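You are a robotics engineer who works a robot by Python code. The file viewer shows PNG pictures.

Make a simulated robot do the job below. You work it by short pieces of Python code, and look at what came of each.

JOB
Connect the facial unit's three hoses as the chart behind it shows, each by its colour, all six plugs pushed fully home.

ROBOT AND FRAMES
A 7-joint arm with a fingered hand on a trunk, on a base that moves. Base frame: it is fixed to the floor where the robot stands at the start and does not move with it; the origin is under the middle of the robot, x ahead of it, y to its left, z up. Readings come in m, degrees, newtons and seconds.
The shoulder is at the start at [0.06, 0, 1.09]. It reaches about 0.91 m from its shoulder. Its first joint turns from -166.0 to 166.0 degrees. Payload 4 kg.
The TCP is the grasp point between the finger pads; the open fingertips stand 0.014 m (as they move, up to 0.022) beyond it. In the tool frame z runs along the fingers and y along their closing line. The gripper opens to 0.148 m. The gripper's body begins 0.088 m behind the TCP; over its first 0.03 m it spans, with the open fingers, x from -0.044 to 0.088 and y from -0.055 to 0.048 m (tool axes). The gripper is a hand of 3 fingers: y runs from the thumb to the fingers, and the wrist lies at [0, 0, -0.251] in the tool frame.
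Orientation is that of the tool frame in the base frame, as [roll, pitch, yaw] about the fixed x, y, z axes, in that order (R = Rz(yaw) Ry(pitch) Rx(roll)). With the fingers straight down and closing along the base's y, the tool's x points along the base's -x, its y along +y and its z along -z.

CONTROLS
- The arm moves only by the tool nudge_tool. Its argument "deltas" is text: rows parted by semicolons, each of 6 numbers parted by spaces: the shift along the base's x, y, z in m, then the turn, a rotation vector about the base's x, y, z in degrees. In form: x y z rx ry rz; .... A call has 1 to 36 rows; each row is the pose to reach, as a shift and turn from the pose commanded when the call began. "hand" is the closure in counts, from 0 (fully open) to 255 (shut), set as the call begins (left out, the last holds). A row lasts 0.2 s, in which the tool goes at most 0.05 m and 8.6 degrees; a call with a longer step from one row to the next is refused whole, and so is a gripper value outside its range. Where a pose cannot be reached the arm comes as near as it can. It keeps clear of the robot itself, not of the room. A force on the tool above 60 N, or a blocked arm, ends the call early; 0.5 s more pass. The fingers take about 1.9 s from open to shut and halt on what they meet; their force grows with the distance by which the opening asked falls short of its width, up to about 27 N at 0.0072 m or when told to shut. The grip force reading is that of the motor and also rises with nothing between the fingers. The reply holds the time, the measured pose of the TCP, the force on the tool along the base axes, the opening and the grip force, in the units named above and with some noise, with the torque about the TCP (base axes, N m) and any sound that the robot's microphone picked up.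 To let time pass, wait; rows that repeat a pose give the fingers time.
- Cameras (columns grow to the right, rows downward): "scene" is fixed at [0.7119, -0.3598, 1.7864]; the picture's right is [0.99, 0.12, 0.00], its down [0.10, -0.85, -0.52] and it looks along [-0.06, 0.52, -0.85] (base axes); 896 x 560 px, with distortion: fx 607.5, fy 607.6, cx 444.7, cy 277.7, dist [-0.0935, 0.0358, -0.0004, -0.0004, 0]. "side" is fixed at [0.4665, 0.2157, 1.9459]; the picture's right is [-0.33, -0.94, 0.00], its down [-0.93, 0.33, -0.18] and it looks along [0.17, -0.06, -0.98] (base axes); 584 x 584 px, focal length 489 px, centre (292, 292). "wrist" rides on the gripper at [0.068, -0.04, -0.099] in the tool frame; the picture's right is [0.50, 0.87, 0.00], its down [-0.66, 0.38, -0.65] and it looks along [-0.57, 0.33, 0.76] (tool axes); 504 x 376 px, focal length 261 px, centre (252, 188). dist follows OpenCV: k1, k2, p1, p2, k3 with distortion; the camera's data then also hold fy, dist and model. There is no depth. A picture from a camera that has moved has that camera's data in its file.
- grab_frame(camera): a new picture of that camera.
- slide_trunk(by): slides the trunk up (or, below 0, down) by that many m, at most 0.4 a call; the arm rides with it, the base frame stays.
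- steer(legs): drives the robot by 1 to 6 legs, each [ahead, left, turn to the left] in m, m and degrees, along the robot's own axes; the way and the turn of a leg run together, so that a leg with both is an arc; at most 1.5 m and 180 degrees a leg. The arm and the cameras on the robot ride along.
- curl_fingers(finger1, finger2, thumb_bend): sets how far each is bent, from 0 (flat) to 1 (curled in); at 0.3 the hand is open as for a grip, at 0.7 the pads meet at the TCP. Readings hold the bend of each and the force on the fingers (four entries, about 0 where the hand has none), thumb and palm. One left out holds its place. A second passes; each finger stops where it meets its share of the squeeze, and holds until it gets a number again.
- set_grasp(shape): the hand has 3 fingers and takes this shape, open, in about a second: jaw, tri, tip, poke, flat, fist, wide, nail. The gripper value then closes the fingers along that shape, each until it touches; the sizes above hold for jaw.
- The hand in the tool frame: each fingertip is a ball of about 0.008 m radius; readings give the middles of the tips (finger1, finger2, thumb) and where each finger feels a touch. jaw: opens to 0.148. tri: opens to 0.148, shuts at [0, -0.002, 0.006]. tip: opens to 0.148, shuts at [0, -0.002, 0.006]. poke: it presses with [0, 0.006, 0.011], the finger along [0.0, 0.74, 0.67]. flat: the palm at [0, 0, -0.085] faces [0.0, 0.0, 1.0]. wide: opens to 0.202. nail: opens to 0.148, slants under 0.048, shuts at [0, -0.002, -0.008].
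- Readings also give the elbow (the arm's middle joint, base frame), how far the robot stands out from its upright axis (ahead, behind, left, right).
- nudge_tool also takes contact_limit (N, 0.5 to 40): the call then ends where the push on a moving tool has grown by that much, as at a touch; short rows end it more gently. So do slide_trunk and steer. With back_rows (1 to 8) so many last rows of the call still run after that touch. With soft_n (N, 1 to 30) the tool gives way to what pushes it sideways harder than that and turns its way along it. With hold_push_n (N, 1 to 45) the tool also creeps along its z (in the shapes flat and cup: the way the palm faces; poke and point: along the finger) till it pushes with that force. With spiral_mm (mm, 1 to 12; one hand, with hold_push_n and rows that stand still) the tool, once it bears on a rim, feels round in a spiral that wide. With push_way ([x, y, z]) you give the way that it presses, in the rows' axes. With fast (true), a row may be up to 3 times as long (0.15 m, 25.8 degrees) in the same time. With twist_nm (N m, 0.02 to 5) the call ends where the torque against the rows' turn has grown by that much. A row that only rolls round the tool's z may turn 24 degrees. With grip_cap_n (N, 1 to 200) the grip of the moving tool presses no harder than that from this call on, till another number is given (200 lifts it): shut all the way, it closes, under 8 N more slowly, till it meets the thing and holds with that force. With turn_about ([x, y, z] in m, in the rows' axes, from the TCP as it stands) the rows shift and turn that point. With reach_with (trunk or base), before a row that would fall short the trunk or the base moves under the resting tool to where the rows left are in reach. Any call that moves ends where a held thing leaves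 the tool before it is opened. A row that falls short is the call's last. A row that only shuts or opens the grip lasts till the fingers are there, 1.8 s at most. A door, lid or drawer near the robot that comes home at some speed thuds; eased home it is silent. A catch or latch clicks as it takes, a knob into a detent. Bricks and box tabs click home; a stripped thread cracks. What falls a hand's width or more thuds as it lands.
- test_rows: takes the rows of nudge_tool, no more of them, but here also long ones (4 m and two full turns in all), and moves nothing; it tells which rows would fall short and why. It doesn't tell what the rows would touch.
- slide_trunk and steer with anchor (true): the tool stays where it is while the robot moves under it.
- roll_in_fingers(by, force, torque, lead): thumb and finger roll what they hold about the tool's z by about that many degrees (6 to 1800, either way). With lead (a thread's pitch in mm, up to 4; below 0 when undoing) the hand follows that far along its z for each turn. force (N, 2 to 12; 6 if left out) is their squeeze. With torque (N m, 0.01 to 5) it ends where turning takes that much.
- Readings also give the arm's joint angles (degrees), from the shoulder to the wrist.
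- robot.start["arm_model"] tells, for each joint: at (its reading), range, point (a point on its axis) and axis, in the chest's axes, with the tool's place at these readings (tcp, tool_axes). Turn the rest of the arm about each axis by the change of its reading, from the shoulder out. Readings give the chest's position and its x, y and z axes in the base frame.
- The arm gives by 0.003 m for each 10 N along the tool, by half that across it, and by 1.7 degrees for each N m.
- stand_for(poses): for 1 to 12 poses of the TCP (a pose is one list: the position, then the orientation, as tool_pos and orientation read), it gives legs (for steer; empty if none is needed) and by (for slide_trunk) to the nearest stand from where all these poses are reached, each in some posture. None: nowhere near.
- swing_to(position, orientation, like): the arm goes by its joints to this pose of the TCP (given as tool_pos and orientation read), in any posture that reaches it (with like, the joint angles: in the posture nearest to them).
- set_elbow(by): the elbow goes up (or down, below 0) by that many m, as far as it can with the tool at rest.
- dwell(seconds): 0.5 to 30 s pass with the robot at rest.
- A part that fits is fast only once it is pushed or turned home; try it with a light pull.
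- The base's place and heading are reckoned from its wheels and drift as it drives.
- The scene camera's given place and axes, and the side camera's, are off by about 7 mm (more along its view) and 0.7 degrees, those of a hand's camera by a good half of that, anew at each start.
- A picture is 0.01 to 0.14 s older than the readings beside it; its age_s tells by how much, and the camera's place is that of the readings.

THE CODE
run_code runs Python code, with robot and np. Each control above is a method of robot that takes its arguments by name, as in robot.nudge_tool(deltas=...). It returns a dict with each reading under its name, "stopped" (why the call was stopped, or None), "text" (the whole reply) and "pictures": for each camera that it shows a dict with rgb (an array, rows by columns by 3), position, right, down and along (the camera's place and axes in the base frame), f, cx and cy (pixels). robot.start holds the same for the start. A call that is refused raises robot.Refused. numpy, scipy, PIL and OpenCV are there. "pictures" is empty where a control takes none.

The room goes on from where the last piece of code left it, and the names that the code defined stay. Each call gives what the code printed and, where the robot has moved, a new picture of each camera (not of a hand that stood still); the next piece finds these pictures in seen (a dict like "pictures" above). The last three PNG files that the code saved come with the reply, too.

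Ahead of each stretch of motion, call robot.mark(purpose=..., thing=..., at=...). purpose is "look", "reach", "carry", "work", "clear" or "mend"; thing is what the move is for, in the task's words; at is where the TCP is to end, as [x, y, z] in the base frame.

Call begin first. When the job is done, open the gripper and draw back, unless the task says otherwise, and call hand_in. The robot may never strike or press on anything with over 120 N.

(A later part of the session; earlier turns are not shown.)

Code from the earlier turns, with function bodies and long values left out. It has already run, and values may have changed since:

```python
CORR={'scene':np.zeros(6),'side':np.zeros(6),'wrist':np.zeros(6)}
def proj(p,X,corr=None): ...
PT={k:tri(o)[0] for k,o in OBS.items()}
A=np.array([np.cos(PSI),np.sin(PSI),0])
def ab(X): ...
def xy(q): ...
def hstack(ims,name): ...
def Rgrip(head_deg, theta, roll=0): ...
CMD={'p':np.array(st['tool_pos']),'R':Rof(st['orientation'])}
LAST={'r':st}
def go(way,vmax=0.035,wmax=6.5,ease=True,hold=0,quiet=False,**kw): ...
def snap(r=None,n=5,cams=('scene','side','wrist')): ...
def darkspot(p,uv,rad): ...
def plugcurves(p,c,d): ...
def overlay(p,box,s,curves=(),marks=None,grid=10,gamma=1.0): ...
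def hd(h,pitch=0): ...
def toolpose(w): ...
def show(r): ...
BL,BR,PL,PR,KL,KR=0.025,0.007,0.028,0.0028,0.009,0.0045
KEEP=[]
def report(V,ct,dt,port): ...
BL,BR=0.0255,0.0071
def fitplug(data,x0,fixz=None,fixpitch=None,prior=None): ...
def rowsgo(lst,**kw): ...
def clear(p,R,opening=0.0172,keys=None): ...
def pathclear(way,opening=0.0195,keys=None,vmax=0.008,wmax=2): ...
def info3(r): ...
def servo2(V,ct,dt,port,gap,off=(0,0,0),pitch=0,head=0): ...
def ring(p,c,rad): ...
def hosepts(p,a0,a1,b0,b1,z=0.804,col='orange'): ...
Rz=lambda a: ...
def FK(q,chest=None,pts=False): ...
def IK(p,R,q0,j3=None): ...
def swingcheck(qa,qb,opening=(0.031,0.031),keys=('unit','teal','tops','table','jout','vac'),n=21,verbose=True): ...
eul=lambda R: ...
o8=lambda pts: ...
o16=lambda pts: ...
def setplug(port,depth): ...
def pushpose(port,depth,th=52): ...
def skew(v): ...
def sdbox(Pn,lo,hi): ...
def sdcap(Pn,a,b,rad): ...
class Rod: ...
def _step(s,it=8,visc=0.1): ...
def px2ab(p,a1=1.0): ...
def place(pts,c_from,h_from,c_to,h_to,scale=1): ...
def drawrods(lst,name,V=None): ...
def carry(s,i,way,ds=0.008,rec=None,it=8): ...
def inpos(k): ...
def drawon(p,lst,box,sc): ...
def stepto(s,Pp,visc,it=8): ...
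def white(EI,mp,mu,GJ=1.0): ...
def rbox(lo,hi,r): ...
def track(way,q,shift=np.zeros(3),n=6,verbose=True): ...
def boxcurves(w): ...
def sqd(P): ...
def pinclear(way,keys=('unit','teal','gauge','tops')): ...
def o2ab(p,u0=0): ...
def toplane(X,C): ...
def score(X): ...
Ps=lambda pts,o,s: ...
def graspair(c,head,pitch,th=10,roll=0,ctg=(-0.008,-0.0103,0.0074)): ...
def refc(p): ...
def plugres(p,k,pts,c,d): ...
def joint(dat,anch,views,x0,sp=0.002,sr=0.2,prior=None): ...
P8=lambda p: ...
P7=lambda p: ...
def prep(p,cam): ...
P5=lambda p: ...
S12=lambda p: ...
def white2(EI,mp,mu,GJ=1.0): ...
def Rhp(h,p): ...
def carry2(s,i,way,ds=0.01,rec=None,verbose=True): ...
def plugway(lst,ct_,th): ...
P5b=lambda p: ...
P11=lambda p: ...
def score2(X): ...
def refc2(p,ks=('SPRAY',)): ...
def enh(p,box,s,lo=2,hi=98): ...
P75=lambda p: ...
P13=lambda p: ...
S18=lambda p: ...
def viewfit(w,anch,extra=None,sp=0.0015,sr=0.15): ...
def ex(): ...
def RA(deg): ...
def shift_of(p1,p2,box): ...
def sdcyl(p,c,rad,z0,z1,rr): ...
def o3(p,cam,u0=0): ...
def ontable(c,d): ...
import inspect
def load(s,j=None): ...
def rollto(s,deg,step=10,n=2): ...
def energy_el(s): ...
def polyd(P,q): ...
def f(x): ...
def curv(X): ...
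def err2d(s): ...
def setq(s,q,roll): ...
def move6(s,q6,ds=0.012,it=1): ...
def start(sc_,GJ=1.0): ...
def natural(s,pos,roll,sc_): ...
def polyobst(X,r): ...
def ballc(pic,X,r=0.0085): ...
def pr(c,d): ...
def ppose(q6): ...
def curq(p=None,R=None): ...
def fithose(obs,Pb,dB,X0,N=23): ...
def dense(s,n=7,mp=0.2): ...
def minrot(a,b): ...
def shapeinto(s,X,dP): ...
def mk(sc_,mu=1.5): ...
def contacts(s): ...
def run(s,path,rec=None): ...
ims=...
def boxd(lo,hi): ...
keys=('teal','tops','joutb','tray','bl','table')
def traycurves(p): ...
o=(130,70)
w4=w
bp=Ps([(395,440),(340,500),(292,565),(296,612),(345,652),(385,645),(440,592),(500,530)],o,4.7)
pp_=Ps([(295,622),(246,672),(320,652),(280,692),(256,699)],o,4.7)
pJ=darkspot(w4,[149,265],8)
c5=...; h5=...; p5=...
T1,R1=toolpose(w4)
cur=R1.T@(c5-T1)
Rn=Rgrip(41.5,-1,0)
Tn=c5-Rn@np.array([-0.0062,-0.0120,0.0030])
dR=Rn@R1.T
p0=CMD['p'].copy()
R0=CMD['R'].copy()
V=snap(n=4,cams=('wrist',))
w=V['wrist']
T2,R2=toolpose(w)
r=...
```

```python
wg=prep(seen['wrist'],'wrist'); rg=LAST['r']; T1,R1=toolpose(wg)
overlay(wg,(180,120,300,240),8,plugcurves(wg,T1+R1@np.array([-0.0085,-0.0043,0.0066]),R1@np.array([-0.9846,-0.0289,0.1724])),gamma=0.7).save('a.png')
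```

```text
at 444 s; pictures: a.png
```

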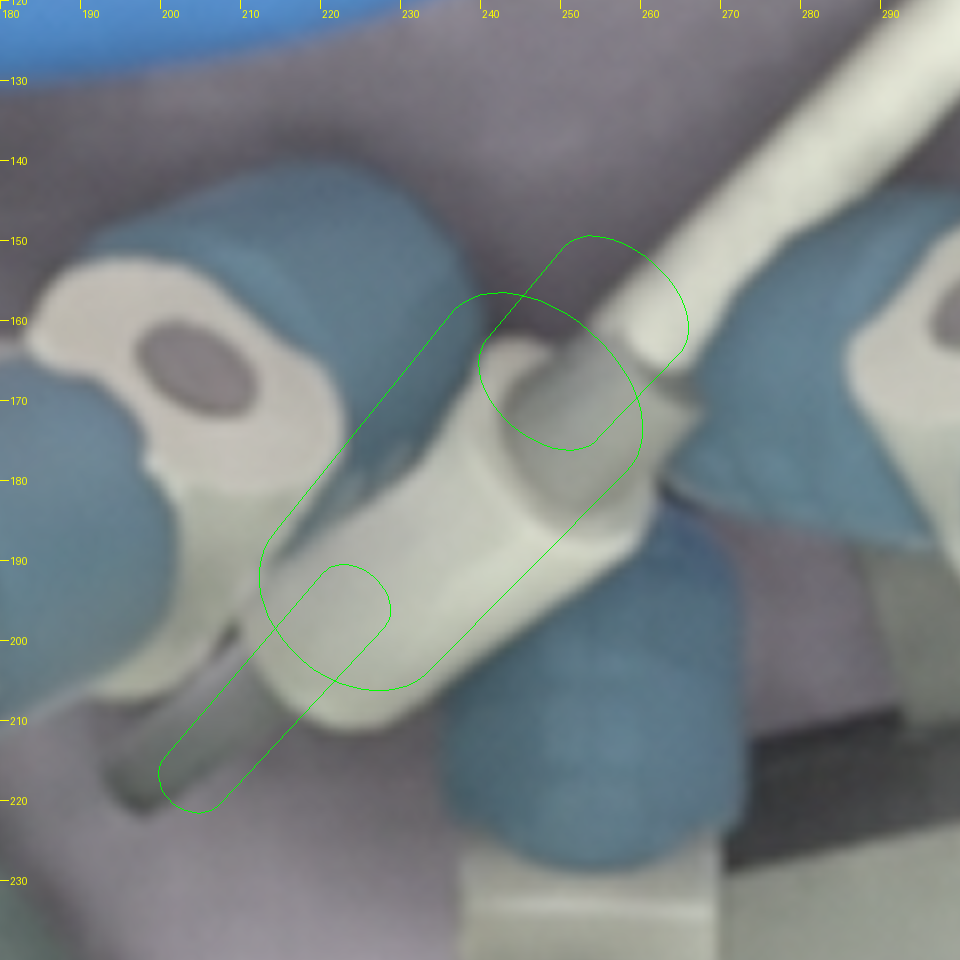

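```python
o=(180,120)
bp=Ps([(245,655),(275,705),(350,732),(410,715),(500,655),(600,585),(650,530),(505,337)],o,8)
pp_=Ps([(205,668),(125,735),(265,735),(190,792),(143,818),(102,772)],o,8)
def pr(c,d):
    c_=R1.T@(c-T1); d_=R1.T@d
    P=lambda x:(c_+d_*(x-c_[0])/d_[0])
    return np.array([(P(-0.006)[1]+0.0027)/0.0006,(P(-0.004)[2]-0.0058)/0.001])
c,h,p=fitplug([(wg,'b',bp),(wg,'p',pp_)],np.r_[ab(T1+R1@np.array([-0.01,-0.003,0.006])),35,-12],prior=pr)
print(R1.T@(c-T1),R1.T@hd(h,p),'tip z',(c+hd(h,p)*(BL/2+PL))[2],ab(T1))
overlay(wg,(180,120,300,240),8,plugcurves(wg,c,hd(h,p)),gamma=0.7).save('a.png')
```

```text
plug [ 0.5582  0.3201  0.8132 27.7966 -3.9616] sd [0.0005 0.0006 0.0006 2.2299 3.9956] res [-0.   0.6 -0.7  0.8  1.3  1.4 -0.5  1.4  1.   0.6  0.1  0.2 -0.8 -1.2 -0.  -1.3]
[-0.0095 -0.0036  0.0035] [-0.9702 -0.235   0.0591] tip z 0.8103630071065047 [0.5487 0.3165 0.8168]
at 444 s; pictures: a.png
```

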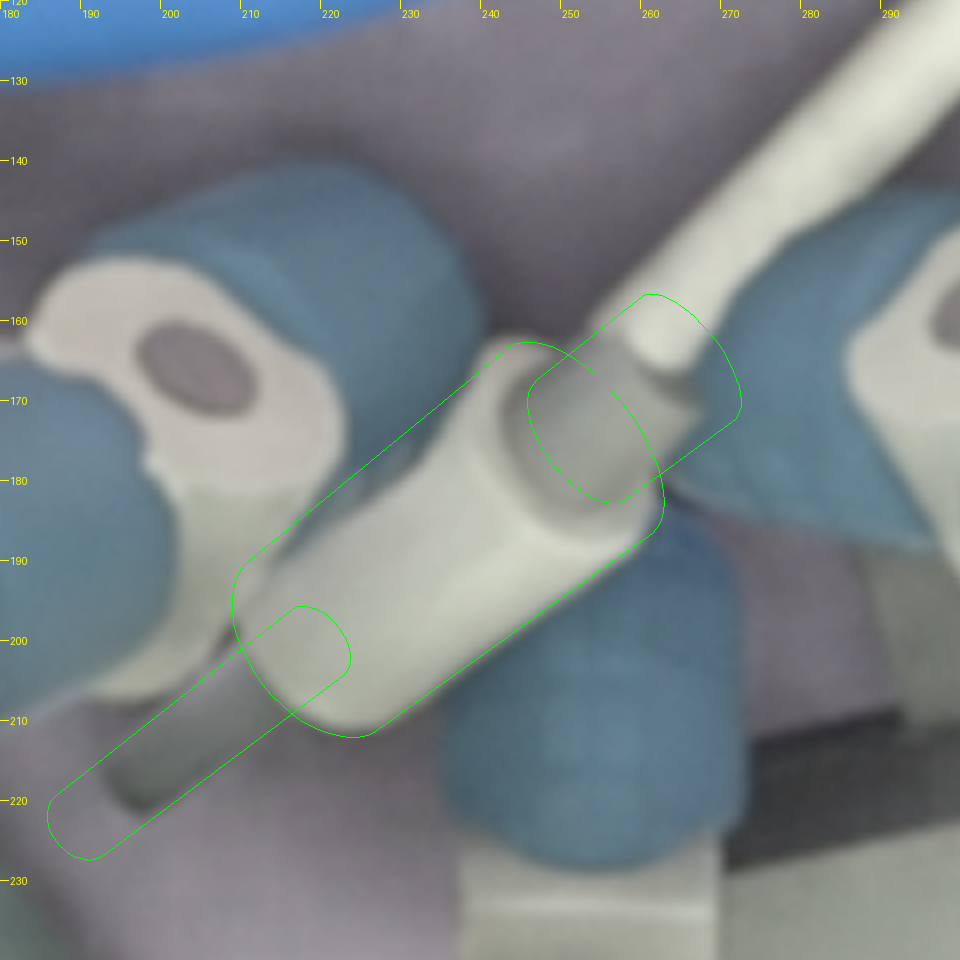

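```python
def pr2(c,d): return np.r_[pr(c,d),((c+d*(BL/2+PL))[2]-0.0028-0.801)/0.001]
c,h,p=fitplug([(wg,'b',bp),(wg,'p',pp_),(wg,'t',Ps([(141,782)],o,8))],np.r_[ab(T1+R1@np.array([-0.01,-0.003,0.006])),35,-14],prior=pr2)
ct=R1.T@(c-T1); dt=R1.T@hd(h,p); print(ct,dt,'tip z',(c+hd(h,p)*(BL/2+PL))[2],ab(T1))
overlay(wg,(180,120,300,240),8,plugcurves(wg,c,hd(h,p)),gamma=0.7).save('a.png')
```

```text
plug [  0.5583   0.3198   0.8139  32.7281 -12.7813] sd [0.0003 0.0005 0.0006 0.368  0.4888] res [ 0.7  1.2  0.2  0.9  1.   0.9  0.   2.2  1.2  0.8  0.2  0.4  0.1 -0.  -0.8  0.1 -0.5 -2.1  0.6]
[-0.0093 -0.0039  0.0028] [-0.9661 -0.148   0.2117] tip z 0.8049197657878071 [0.5487 0.3165 0.8168]
at 444 s; pictures: a.png
```

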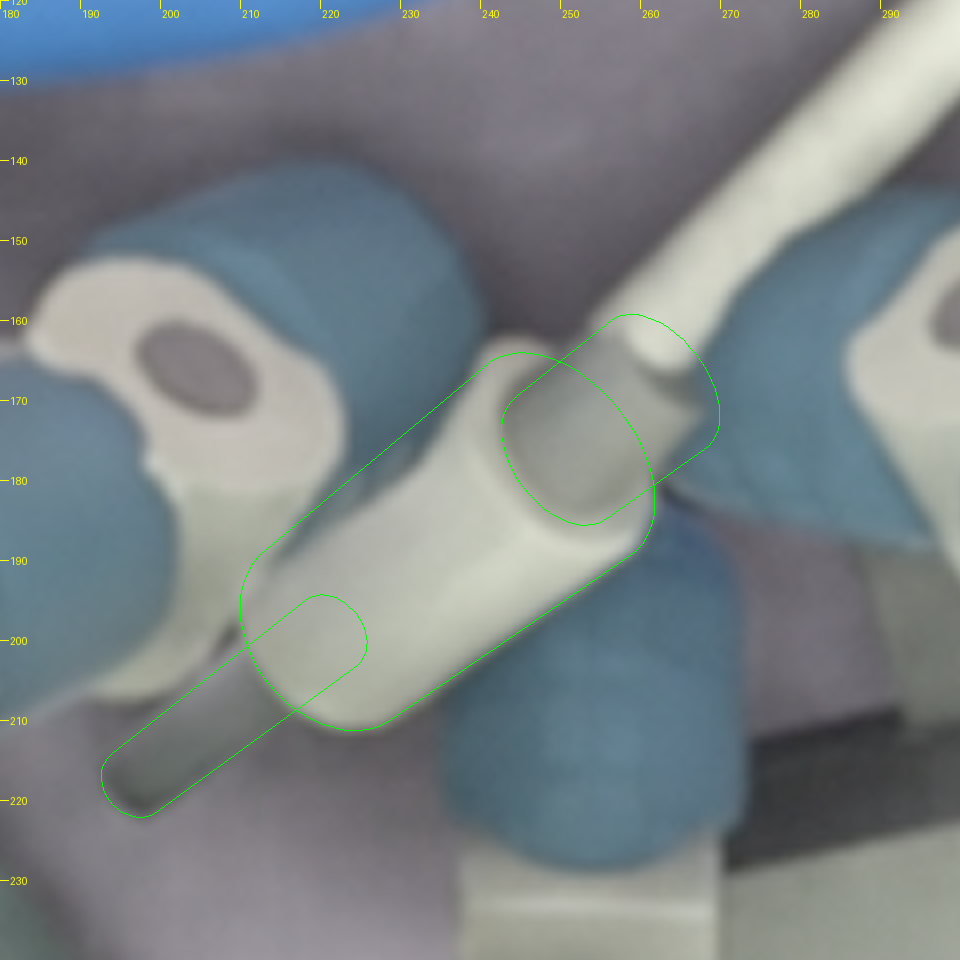

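```python
r=robot.curl_fingers(thumb_bend=0.59); LAST['r']=r
CMD['p']=np.array(r['tool_pos'])
r=rowsgo([(1.2,1.0,2.6),(1.2,1.0,2.6)])
V=snap(n=4,cams=('wrist',)); w=V['wrist']; w6=w
T2,R2=toolpose(w)
overlay(w,(170,90,330,240),6,plugcurves(w,T2+R2@np.array([-0.006,-0.0115,0.0038]),R2@np.array([-0.9782,-0.03,0.2018])),gamma=0.75).save('a.png')
```

```text
t: 446.5 | tool_pos: [0.4295, 0.4696, 0.8194] | orientation: [179.8, -0.4, -121.0] | contact_force: [0.6, -0.1, 0.3] | torque: [0.02, 0.0, -0.02] | finger_gap: 0.0208 | gripper_force: 0.2 | bend: [0.68, 0.69, 0.59] | finger forces: [0.0, 0.1, 0.0, 0.0, 0.0, 0.1] | fingertips: [[0.0093, 0.0054, 0.0059], [-0.0088, 0.005, 0.0065], [0.0, -0.0286, 0.0053]] | joint angles: [-55.5, 71.9, 37.3, 52.0, -38.6, 66.5, -62.2]
TCP ab [0.5514 0.3178 0.8194] F ab [ 0.5417 -0.2767  0.3   ]
at 447 s; pictures: scene, wrist, side, a.png
```

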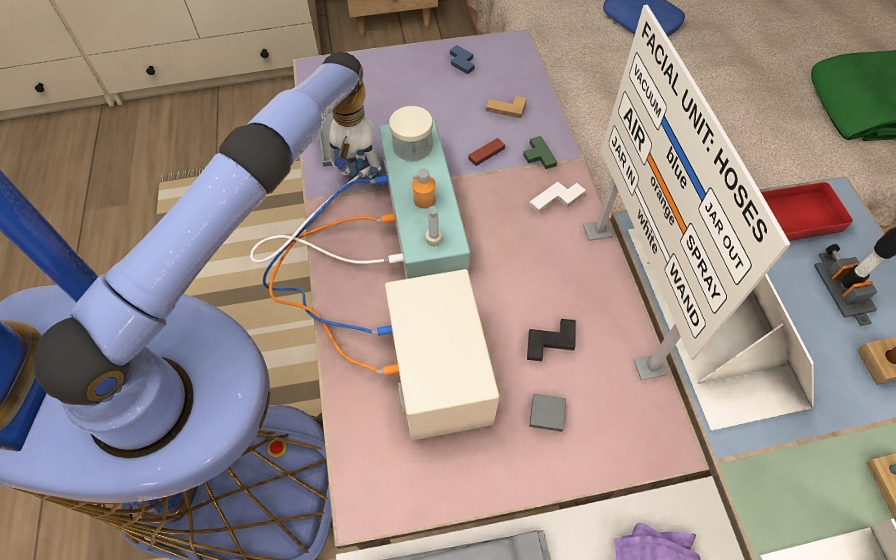

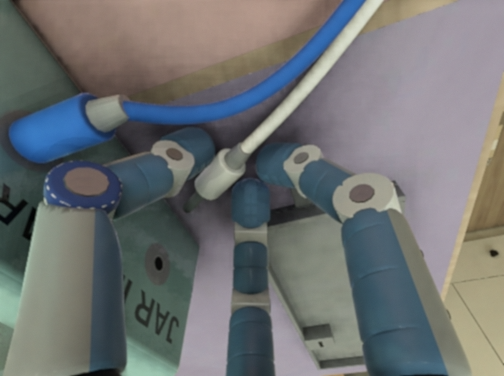

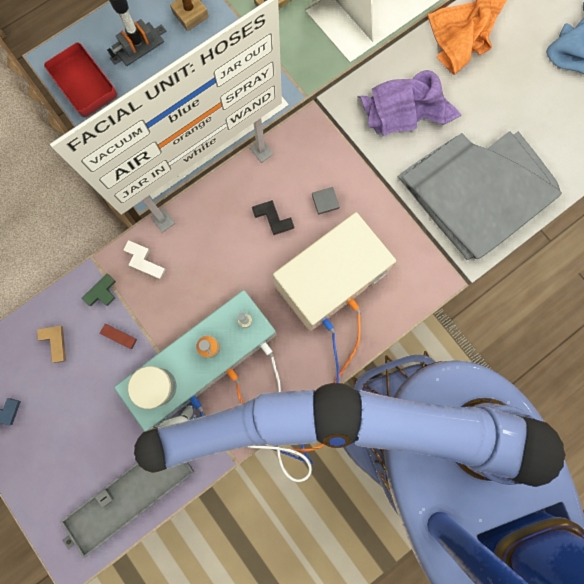

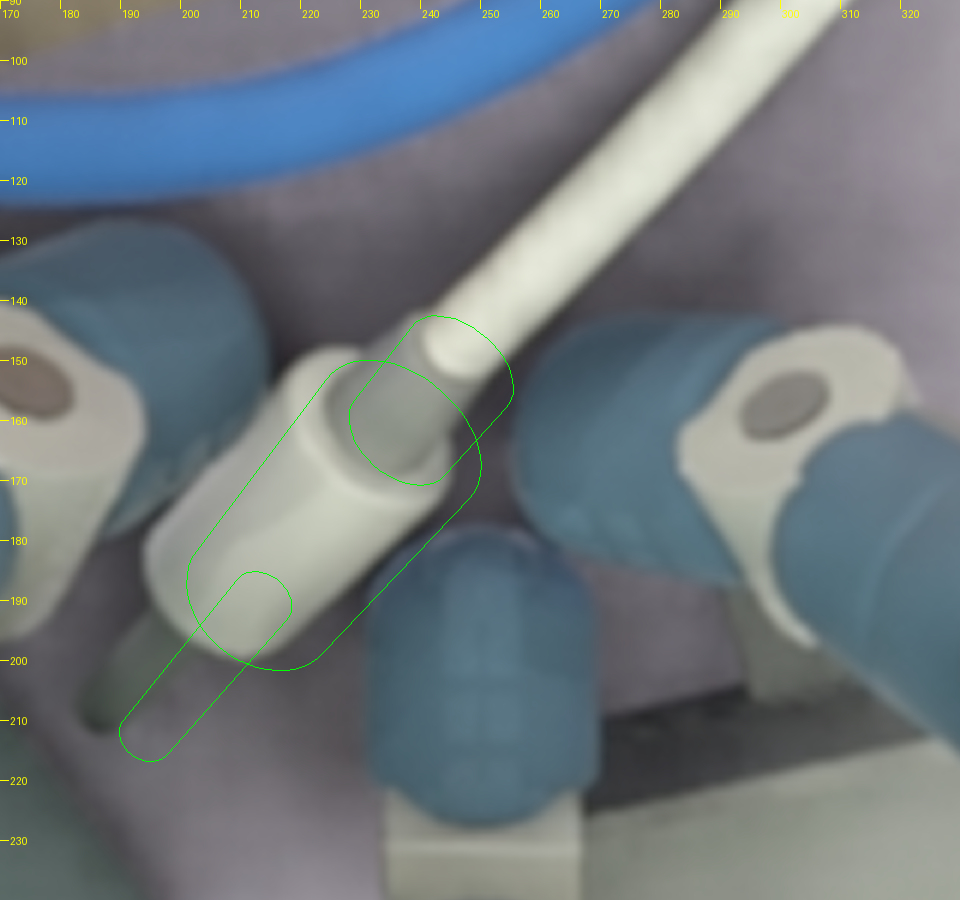

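```python
o=(170,90)
bp=Ps([(330,348),(285,385),(185,490),(145,560),(165,612),(240,658),(290,632),(370,562),(445,492)],o,6)
pp_=Ps([(140,615),(85,680),(190,655),(128,718)],o,6)
T2,R2=toolpose(w6)
def pr3(c,d): return np.array([((c+d*(BL/2+PL))[2]-PR*0.98-0.801)/0.0005])
c,h,p=fitplug([(w6,'b',bp),(w6,'p',pp_),(w6,'t',Ps([(105,705)],o,6))],np.r_[ab(T2+R2@np.array([-0.006,-0.014,0.004])),37,-14],prior=pr3)
print('tool',R2.T@(c-T2),R2.T@hd(h,p),ab(T2))
overlay(w6,(170,90,330,240),6,plugcurves(w6,c,hd(h,p)),gamma=0.75).save('a.png')
c6,h6,p6=c,h,p
```

```text
plug [  0.564    0.3097   0.8151  36.7808 -15.4775] sd [0.0003 0.0004 0.0007 0.3558 0.6573] res [ 0.4 -0.2  0.8  0.3 -0.3  0.6  0.2  0.3  0.3  0.6 -0.1 -0.3  0.1 -0.4 -0.5  0.5]
tool [-0.0052 -0.0149  0.0024] [-0.9629 -0.0783  0.2581] [0.5503 0.3175 0.8176]
at 447 s; pictures: a.png
```

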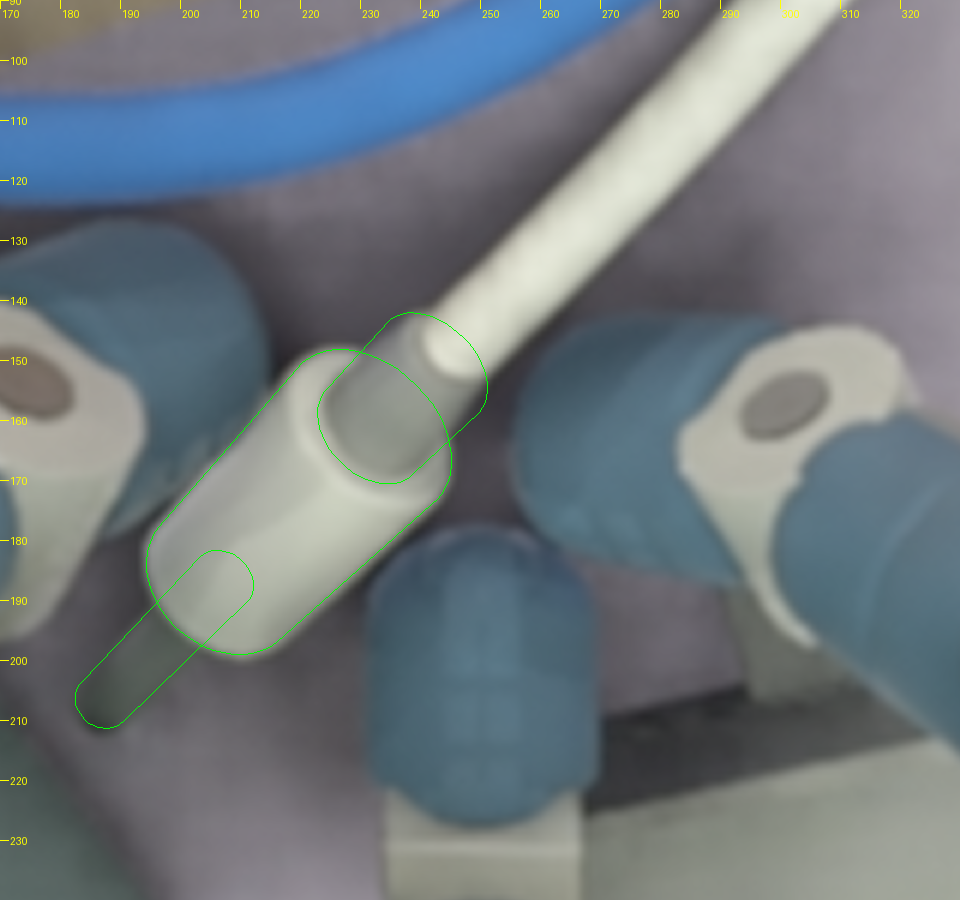

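```python
CORR[id(w6)]=CORR[id(w4)].copy(); KEEP.append(w6); T2c,R2c=toolpose(w6); cc=T2c+R2c@(R2.T@(c6-T2))
Rn=Rgrip(39.5,-2.5,0); Tn=cc-Rn@np.array([-0.0056,-0.0135,0.0040]); print(ab(Tn-T2c)*1000,clear(Tn,Rn,(0.0119,0.0119,0.0286),keys))
dR=Rn@R2c.T
r=go([(CMD['p']+Tn-T2c,dR@CMD['R'])],vmax=0.003,wmax=2,hold=1,contact_limit=3)
r=robot.curl_fingers(thumb_bend=0.675); LAST['r']=r; show(r); info3(r)
```

```text
[ 0.97   -0.8018  1.778 ] {'teal': 2.9, 'tops': 27.4, 'table': 2.9, 'tray': 4.9, 'bl': 13.0, 'joutb': 8.4}
t: 447.5 | tool_pos: [0.4297, 0.4681, 0.8198] | orientation: [179.9, -3.0, -123.1] | contact_force: [0.2, -0.2, -0.6] | torque: [0.01, 0.0, 0.01] | finger_gap: 0.0208 | gripper_force: 0.1 | bend: [0.68, 0.69, 0.59] | finger forces: [0.0, 0.1, 0.1, 0.1, 0.1, 0.0] | fingertips: [[0.0093, 0.0054, 0.0059], [-0.0088, 0.005, 0.0065], [0.0, -0.0286, 0.0053]] | joint angles: [-56.6, 73.9, 37.4, 46.9, -37.3, 71.1, -62.5]
TCP ab [0.5511 0.3163 0.8198] F ab [ 0.1302 -0.2511 -0.6   ]
t: 448.6 | tool_pos: [0.4297, 0.4682, 0.82] | orientation: [180.0, -3.1, -123.0] | contact_force: [-0.7, 0.8, 0.3] | mean force: [-0.08, 0.01, 0.11] | torque: [0.01, 0.0, 0.02] | finger_gap: 0.0102 | gripper_force: 15.7 | bend: [0.67, 0.66, 0.66] | finger forces: [5.8, 9.2, 0.0, 0.0, 16.5, 0.1] | fingertips: [[0.0099, 0.0085, 0.006], [-0.0112, 0.0091, 0.0063], [0.0002, -0.0147, 0.0053]] | touch: [[0.0101, 0.0027, 0.0047], [-0.0103, 0.0043, 0.0083], [0.0003, -0.0106, 0.0069]] | joint angles: [-56.6, 73.8, 37.3, 47.0, -37.3, 71.0, -62.5]
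TCP ab [0.5512 0.3164 0.82  ] F ab [-0.0732  0.0337  0.11  ]
0 tip [0.5379 0.3164 0.8145] touch [0.5415 0.3119 0.8159] touch-tip tool [ 0.2 -5.8 -1.3] up 1.3
1 tip [0.5538 0.3303 0.8131] touch [0.556  0.3259 0.8112] touch-tip tool [ 0.9 -4.8  2. ] up -1.9
2 tip [0.5601 0.3047 0.8147] touch [0.5574 0.3077 0.8131] touch-tip tool [0.1 4.1 1.6] up -1.6
at 449 s; pictures: scene, wrist, side
```

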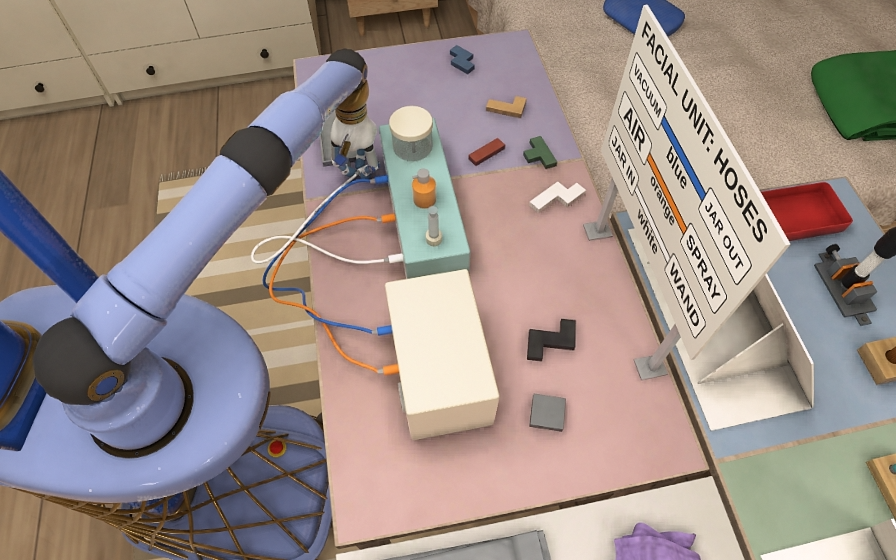

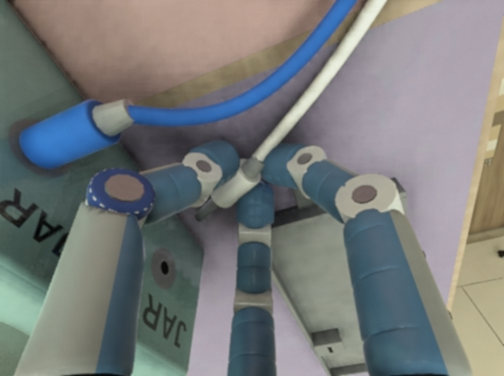

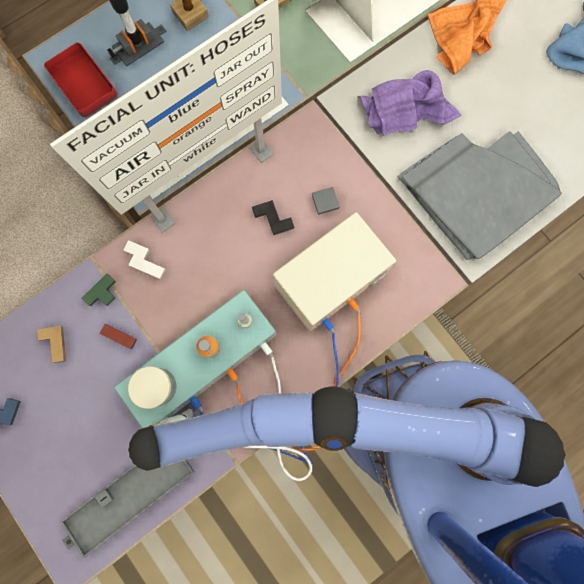

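```python
wg=prep(seen['wrist'],'wrist'); rg=LAST['r']; T1,R1=toolpose(wg)
good=plugcurves(wg,T1+R1@np.array([-0.0085,-0.0043,0.0066]),R1@np.array([-0.9846,-0.0289,0.1724]))
overlay(wg,(180,120,300,240),8,good,gamma=0.7).save('a.png')
```

```text
at 449 s; pictures: a.png
```

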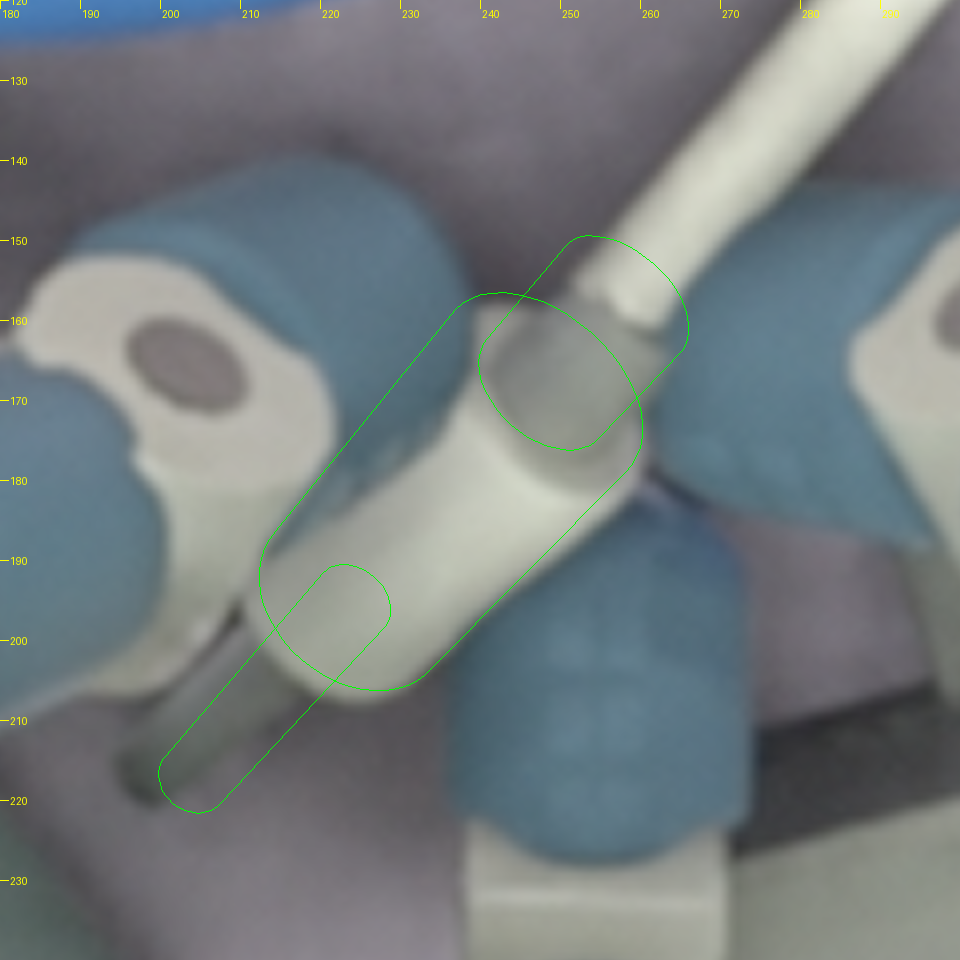

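```python
o=(180,120)
bp=Ps([(243,600),(258,648),(305,685),(360,702),(420,682),(520,595),(600,528),(643,470),(490,308)],o,8)
pp_=Ps([(225,635),(135,735),(280,715),(195,780),(148,807),(115,770)],o,8)
def pr2(c,d):
    c_=R1.T@(c-T1); d_=R1.T@d; P=lambda x:(c_+d_*(x-c_[0])/d_[0])
    return np.array([(P(-0.005)[1]+0.0033)/0.0006,(P(-0.004)[2]-0.0064)/0.0006])
c,h,p=fitplug([(wg,'b',bp),(wg,'p',pp_),(wg,'t',Ps([(152,770)],o,8))],np.r_[ab(T1+R1@np.array([-0.009,-0.004,0.0066])),35,-14],prior=pr2)
ct=R1.T@(c-T1); dt=R1.T@hd(h,p); th=np.degrees(np.arctan2(dt[2],-dt[0])); print(ct,dt,th,'tip z',(c+hd(h,p)*(BL/2+PL))[2])
overlay(wg,(180,120,300,240),8,plugcurves(wg,c,hd(h,p)),gamma=0.7).save('a.png')
pJ=darkspot(wg,[164,268],8); viewfit(wg,[(wg,'port','JIN',[pJ])],sp=0.003); Tt,Rt=toolpose(wg); print('true',ab(Tt),'cmd',ab(CMD['p']),'read',ab(np.array(rg['tool_pos'])))
OFF=np.array(rg['tool_pos'])-Tt; print(ab(OFF))
CMD['p']=np.array(rg['tool_pos']); print(curq(Tt,Rt))
wt=[ppose((0.551,0.325,0.829,24,-7,0)),ppose((0.550,0.335,0.840,6,-1,0)),ppose((0.6047-0.008-0.04075,0.3376,0.841,0,0,0))]
sv=CMD['p'].copy(); CMD['p']=Tt.copy(); print(pathclear(wt,(0.013,0.013,0.015),keys=keys),pinclear(wt,keys=('teal','tray','table'))); CMD['p']=sv
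print(clear(wt[-1][0]+A*0.021,wt[-1][1],(0.013,0.013,0.015),keys))
```

```text
plug [  0.5611   0.3176   0.8126  32.7612 -13.1716] sd [0.0003 0.0004 0.0005 0.3262 0.4489] res [ 0.2  0.8  0.1  0.2  1.1  0.6  0.4  0.1  1.2  1.6  0.1  0.7 -0.1  0.1  0.  -0.5  0.4 -0.3 -1. ]
[-0.0097 -0.0042  0.0063] [-0.9774 -0.1128  0.1789] 10.37251440348573 tip z 0.8033069184699141
view [-1.548   2.825   1.7175] [0.0162 0.0045 0.0161] res [0. 0.]
true [0.5496 0.3177 0.8211] cmd [0.5516 0.317  0.8211] read [0.5512 0.3164 0.82  ]
[ 0.0015 -0.0014 -0.0011]
[  0.5595   0.3204   0.8143  32.7805 -13.162   -1.4618]
{'teal': 11.9, 'tops': 32.5, 'table': 8.5, 'tray': 11.1, 'bl': 9.1, 'joutb': 15.9} {'teal': 5.0, 'tray': 22.2, 'table': 4.6}
{'teal': 6.5, 'tops': 22.6, 'table': 28.5, 'tray': 16.1, 'bl': 30.6, 'joutb': 35.9}
at 449 s; pictures: a.png
```

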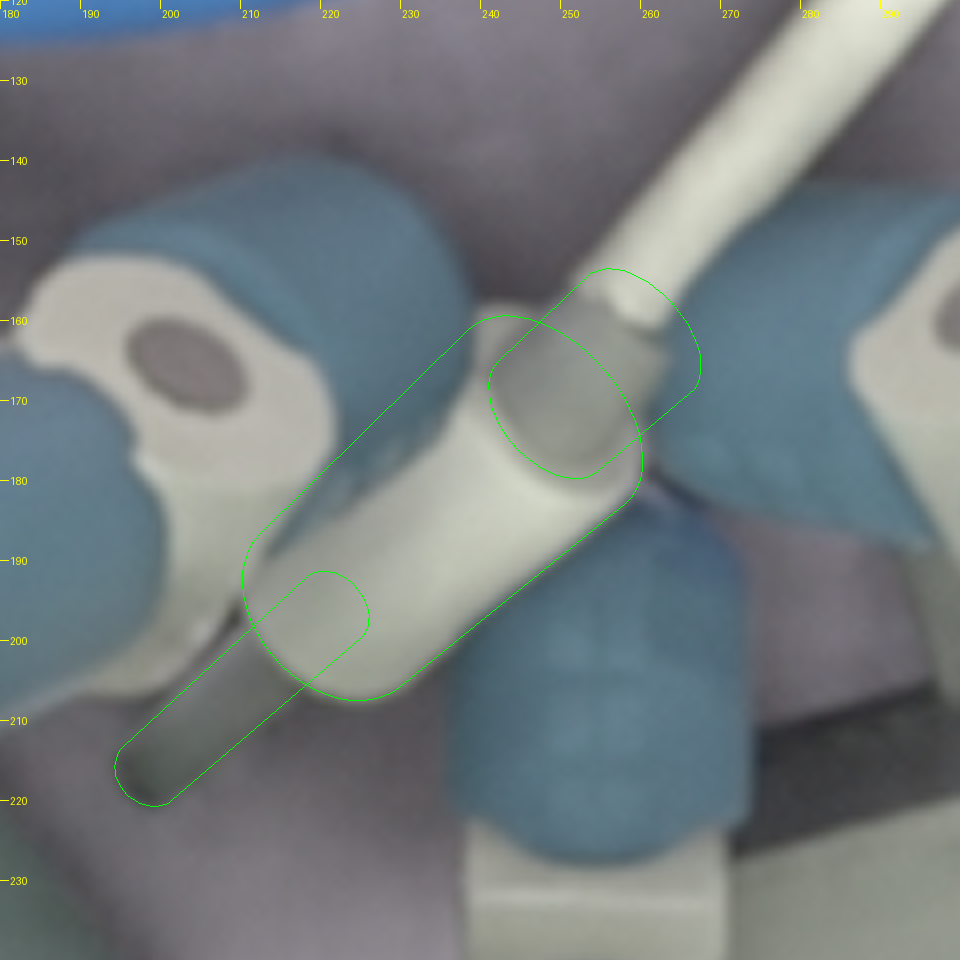

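```python
OFF=xy([0.0003,-0.0022,0.0])
way=[(p_+OFF,R_x) for p_,R_x in wt]
robot.mark(purpose='carry',thing='second plug of the white hose, to JAR IN',at=[float(v) for v in way[-1][0]])
r=go(way,vmax=0.006,wmax=4,hold=1); info3(r)
```

```text
t: 452.0 | tool_pos: [0.4175, 0.4893, 0.8455] | orientation: [-179.8, 10.6, -156.4] | contact_force: [-0.5, -0.4, -0.2] | torque: [0.0, -0.02, 0.02] | finger_gap: 0.0101 | gripper_force: 16.4 | bend: [0.67, 0.67, 0.66] | finger forces: [6.5, 9.5, 0.1, 0.0, 17.1, 0.0] | fingertips: [[0.011, 0.0075, 0.0073], [-0.01, 0.0075, 0.0076], [-0.0001, -0.0156, 0.0061]] | touch: [[0.0101, 0.0002, 0.0059], [-0.0095, 0.0037, 0.0077], [0.0003, -0.0111, 0.0072]] | joint angles: [-63.3, 63.5, 25.9, 60.2, -38.1, 57.6, -19.0]
TCP ab [0.5459 0.3402 0.8455] F ab [-0.5975 -0.2301 -0.2   ]
0 tip [0.5357 0.3466 0.8363] touch [0.5371 0.3394 0.8378] touch-tip tool [-0.9 -7.3 -1.4] up 1.6
1 tip [0.5563 0.3488 0.8398] touch [0.5562 0.3449 0.8397] touch-tip tool [ 0.5 -3.8  0.1] up -0.2
2 tip [0.5487 0.3247 0.8396] touch [0.5481 0.3292 0.8384] touch-tip tool [0.4 4.5 1.1] up -1.2
at 452 s; pictures: scene, wrist, side
```

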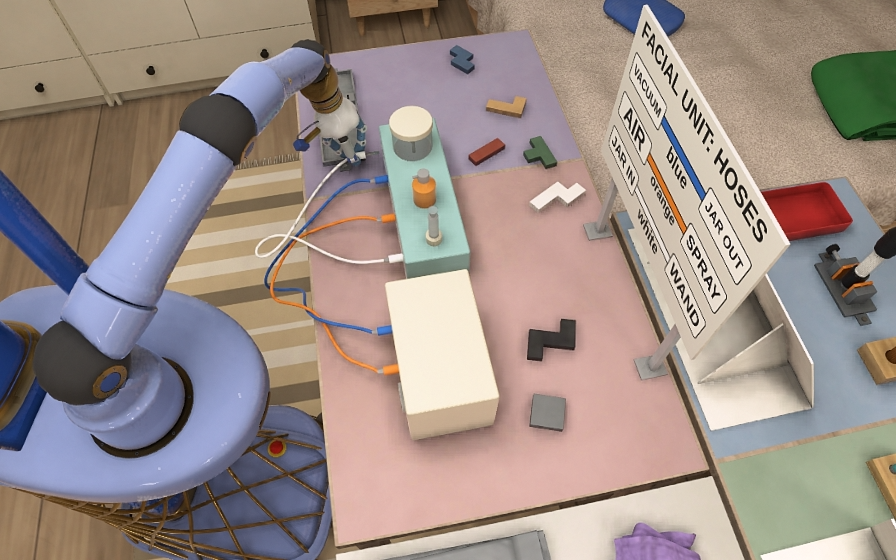

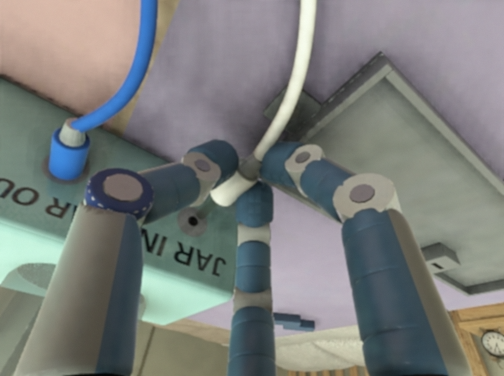

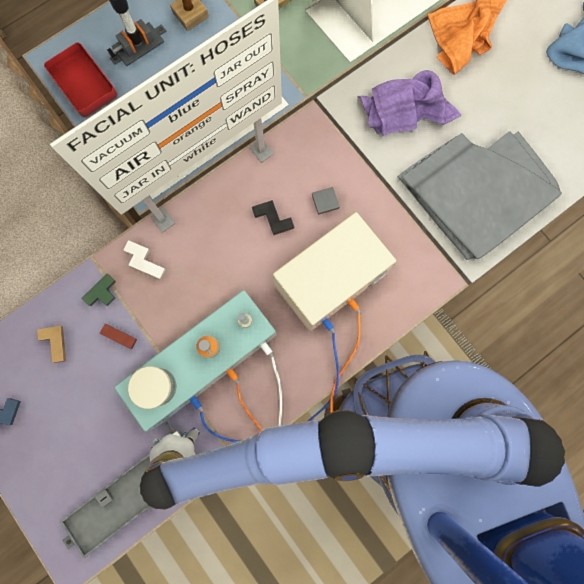

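```python
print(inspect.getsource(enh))
V=snap(n=3); w=V['wrist']; T1,R1=toolpose(w); c=T1+R1@ct; d=R1@dt
enh(w,(175,150,275,240),9,35,150).save('c.png')
overlay(w,(30,100,280,250),3.8,plugcurves(w,c,d)+refc2(w,('JOUT',))[:1],marks=[proj(w,PT['JIN'])],gamma=0.75).save('a.png')
ims=[]
for k in ('scene','side'):
    u,v=np.round(proj(V[k],c+d*0.02)); hh=30 if k=='scene' else 24; print(k,'origin',u-hh,v-hh,400/hh)
    ims.append(overlay(V[k],(u-hh,v-hh,u+hh,v+hh),400/hh,plugcurves(V[k],c,d),marks=[proj(V[k],PT['JIN'])],gamma=0.75))
hstack(ims,'b.png')
```

```text
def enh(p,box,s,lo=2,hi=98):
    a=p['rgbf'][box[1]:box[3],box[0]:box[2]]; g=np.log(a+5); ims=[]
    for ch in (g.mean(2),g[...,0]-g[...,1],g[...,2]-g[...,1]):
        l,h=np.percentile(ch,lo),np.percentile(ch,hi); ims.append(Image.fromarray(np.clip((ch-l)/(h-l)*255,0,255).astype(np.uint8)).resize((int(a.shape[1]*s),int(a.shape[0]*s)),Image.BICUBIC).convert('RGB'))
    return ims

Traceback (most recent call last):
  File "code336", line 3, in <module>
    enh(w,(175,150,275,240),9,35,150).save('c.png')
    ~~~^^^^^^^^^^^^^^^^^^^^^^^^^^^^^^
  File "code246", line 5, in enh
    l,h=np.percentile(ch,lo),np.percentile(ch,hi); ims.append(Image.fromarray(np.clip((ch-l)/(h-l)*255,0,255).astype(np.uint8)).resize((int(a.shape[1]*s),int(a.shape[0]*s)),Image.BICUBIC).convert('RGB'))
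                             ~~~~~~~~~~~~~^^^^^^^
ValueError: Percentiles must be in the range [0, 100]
at 452 s; pictures: none, as the robot has not moved
```

```python
hstack(enh(w,(180,185,235,240),10,2,85),'c.png')
overlay(w,(30,100,280,250),3.8,plugcurves(w,c,d)+refc2(w,('JOUT',))[:1],marks=[proj(w,PT['JIN'])],gamma=0.75).save('a.png')
ims=[]
for k in ('scene','side'):
    u,v=np.round(proj(V[k],c+d*0.02)); hh=30 if k=='scene' else 24; print(k,'origin',u-hh,v-hh,400/hh)
    ims.append(overlay(V[k],(u-hh,v-hh,u+hh,v+hh),400/hh,plugcurves(V[k],c,d),marks=[proj(V[k],PT['JIN'])],gamma=0.75))
hstack(ims,'b.png')
```

```text
scene origin 338.0 124.0 13.333333333333334
side origin 148.0 406.0 16.666666666666668
at 452 s; pictures: c.png, a.png, b.png
```

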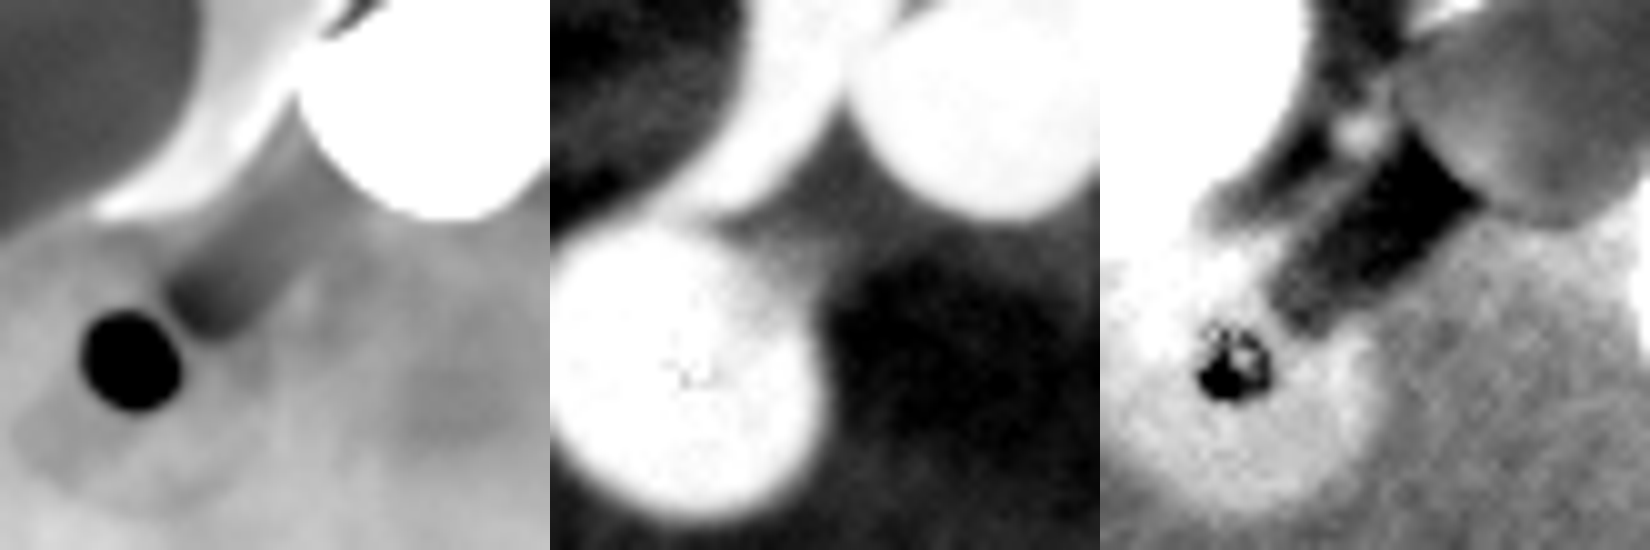

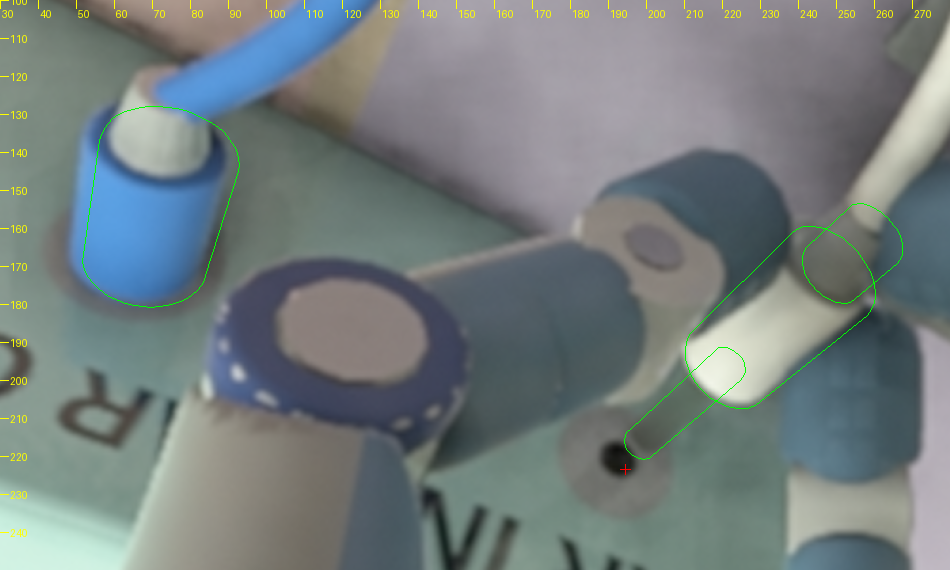

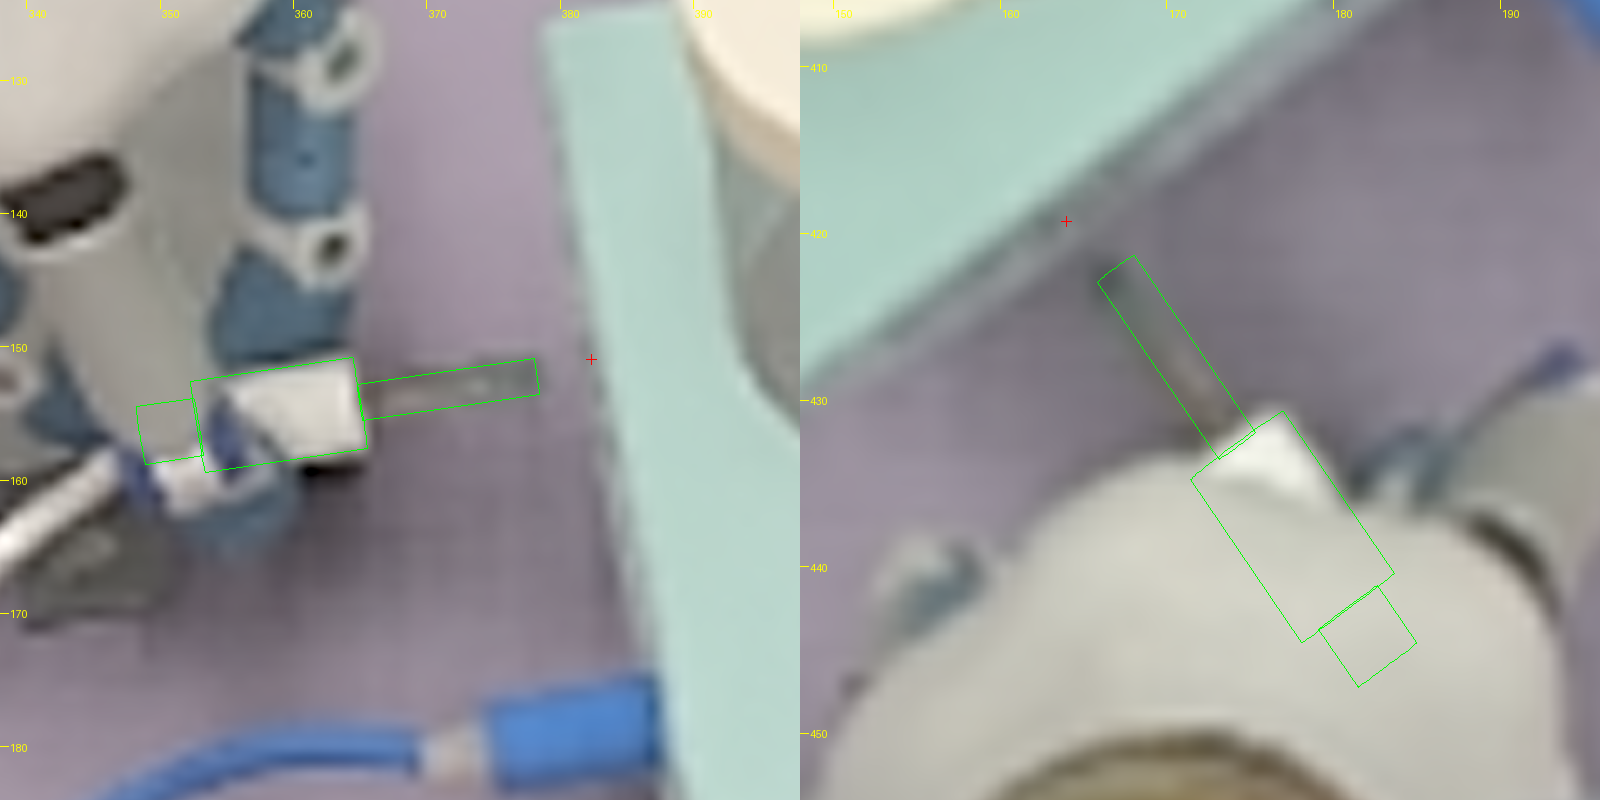

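```python
oE=(179.5,184.5)
pp_=Ps([(215,228),(170,283),(180,324),(215,343),(260,318),(320,255)],oE,10)
bp=np.vstack([Ps([(300,100),(330,160),(390,207),(450,221),(510,203)],oE,10),Ps([(800,362),(868,303)],(30,100),3.8)])
oS=(338,124); oD=(148,406)
datJ=[(w,'p',pp_),(w,'b',bp),(V['scene'],'l',Ps([(400,398),(460,389),(520,380)],oS,13.333)),(V['scene'],'t',Ps([(536,378)],oS,13.333)),(V['scene'],'b',Ps([(290,369),(345,360),(310,457),(360,449),(361,400)],oS,13.333)),
      (V['side'],'l',Ps([(325,292),(368,355),(412,420)],oD,16.667)),(V['side'],'t',Ps([(310,268)],oD,16.667))]
pJ=darkspot(w,[192.6,220.6],7); print(pJ)
anch=[(w,'port','JIN',[pJ]),(w,'b','JOUT',Ps([(70,245),(80,160),(100,295),(140,303),(190,285),(208,225),(224,160)],(30,100),3.8))]
def prT(c,d):
    T_,R_=toolpose(w); c_=R_.T@(c-T_); d_=R_.T@d; P=lambda x:(c_+d_*(x-c_[0])/d_[0])
    return np.array([(P(-0.005)[1]+0.0037)/0.0007,(P(-0.004)[2]-0.007)/0.001])
c,h,p=joint(datJ,anch,[w],[0.556,0.3365,0.841,0,0],sp=0.002,sr=0.15,prior=prT)
T1,R1=toolpose(w); ct=R1.T@(c-T1); dt=R1.T@hd(h,p); th=np.degrees(np.arctan2(dt[2],-dt[0])); print(ct,dt,th)
report(V,ct,dt,'JIN'); d=hd(h,p)
overlay(w,(30,100,280,250),3.8,plugcurves(w,c,d)+refc2(w,('JOUT',))[:1],marks=[proj(w,PT['JIN'])],gamma=0.75).save('a.png')
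ims=[]
for k,o_,hh in (('scene',oS,30),('side',oD,24)):
    ims.append(overlay(V[k],(o_[0],o_[1],o_[0]+2*hh,o_[1]+2*hh),400/hh,plugcurves(V[k],c,d),marks=[proj(V[k],PT['JIN'])],gamma=0.75))
hstack(ims,'b.png')
tp,tR,Tn,Rn=servo2(V,ct,dt,'JIN',0.0035)
```

```text
[192.6704 220.7113]
Traceback (most recent call last):
  File "code338", line 12, in <module>
    c,h,p=joint(datJ,anch,[w],[0.556,0.3365,0.841,0,0],sp=0.002,sr=0.15,prior=prT)
          ~~~~~^^^^^^^^^^^^^^^^^^^^^^^^^^^^^^^^^^^^^^^^^^^^^^^^^^^^^^^^^^^^^^^^^^^
  File "code221", line 14, in joint
    s=least_squares(f,np.r_[x0,np.zeros(6*len(views))],x_scale=[1e-3]*3+[1,1]+[1e-3]*6*len(views)); f(s.x); KEEP.extend(views)
  File "code221", line 8, in f
    c=xy(x[:3]); d=hd(x[3],x[4]); o=[plugres(p,k,pts,c,d) for p,k,pts in dat]
                                     ~~~~~~~^^^^^^^^^^^^^
  File "code221", line 4, in plugres
    return (proj(p,c+d*{'t':BL/2+PL,'c':0,'e':-BL/2-KL}[k])-pts[0])/0.4
                       ~~~~~~~~~~~~~~~~~~~~~~~~~~~~~~~~^^^
KeyError: 'l'
at 452 s; pictures: none, as the robot has not moved
```

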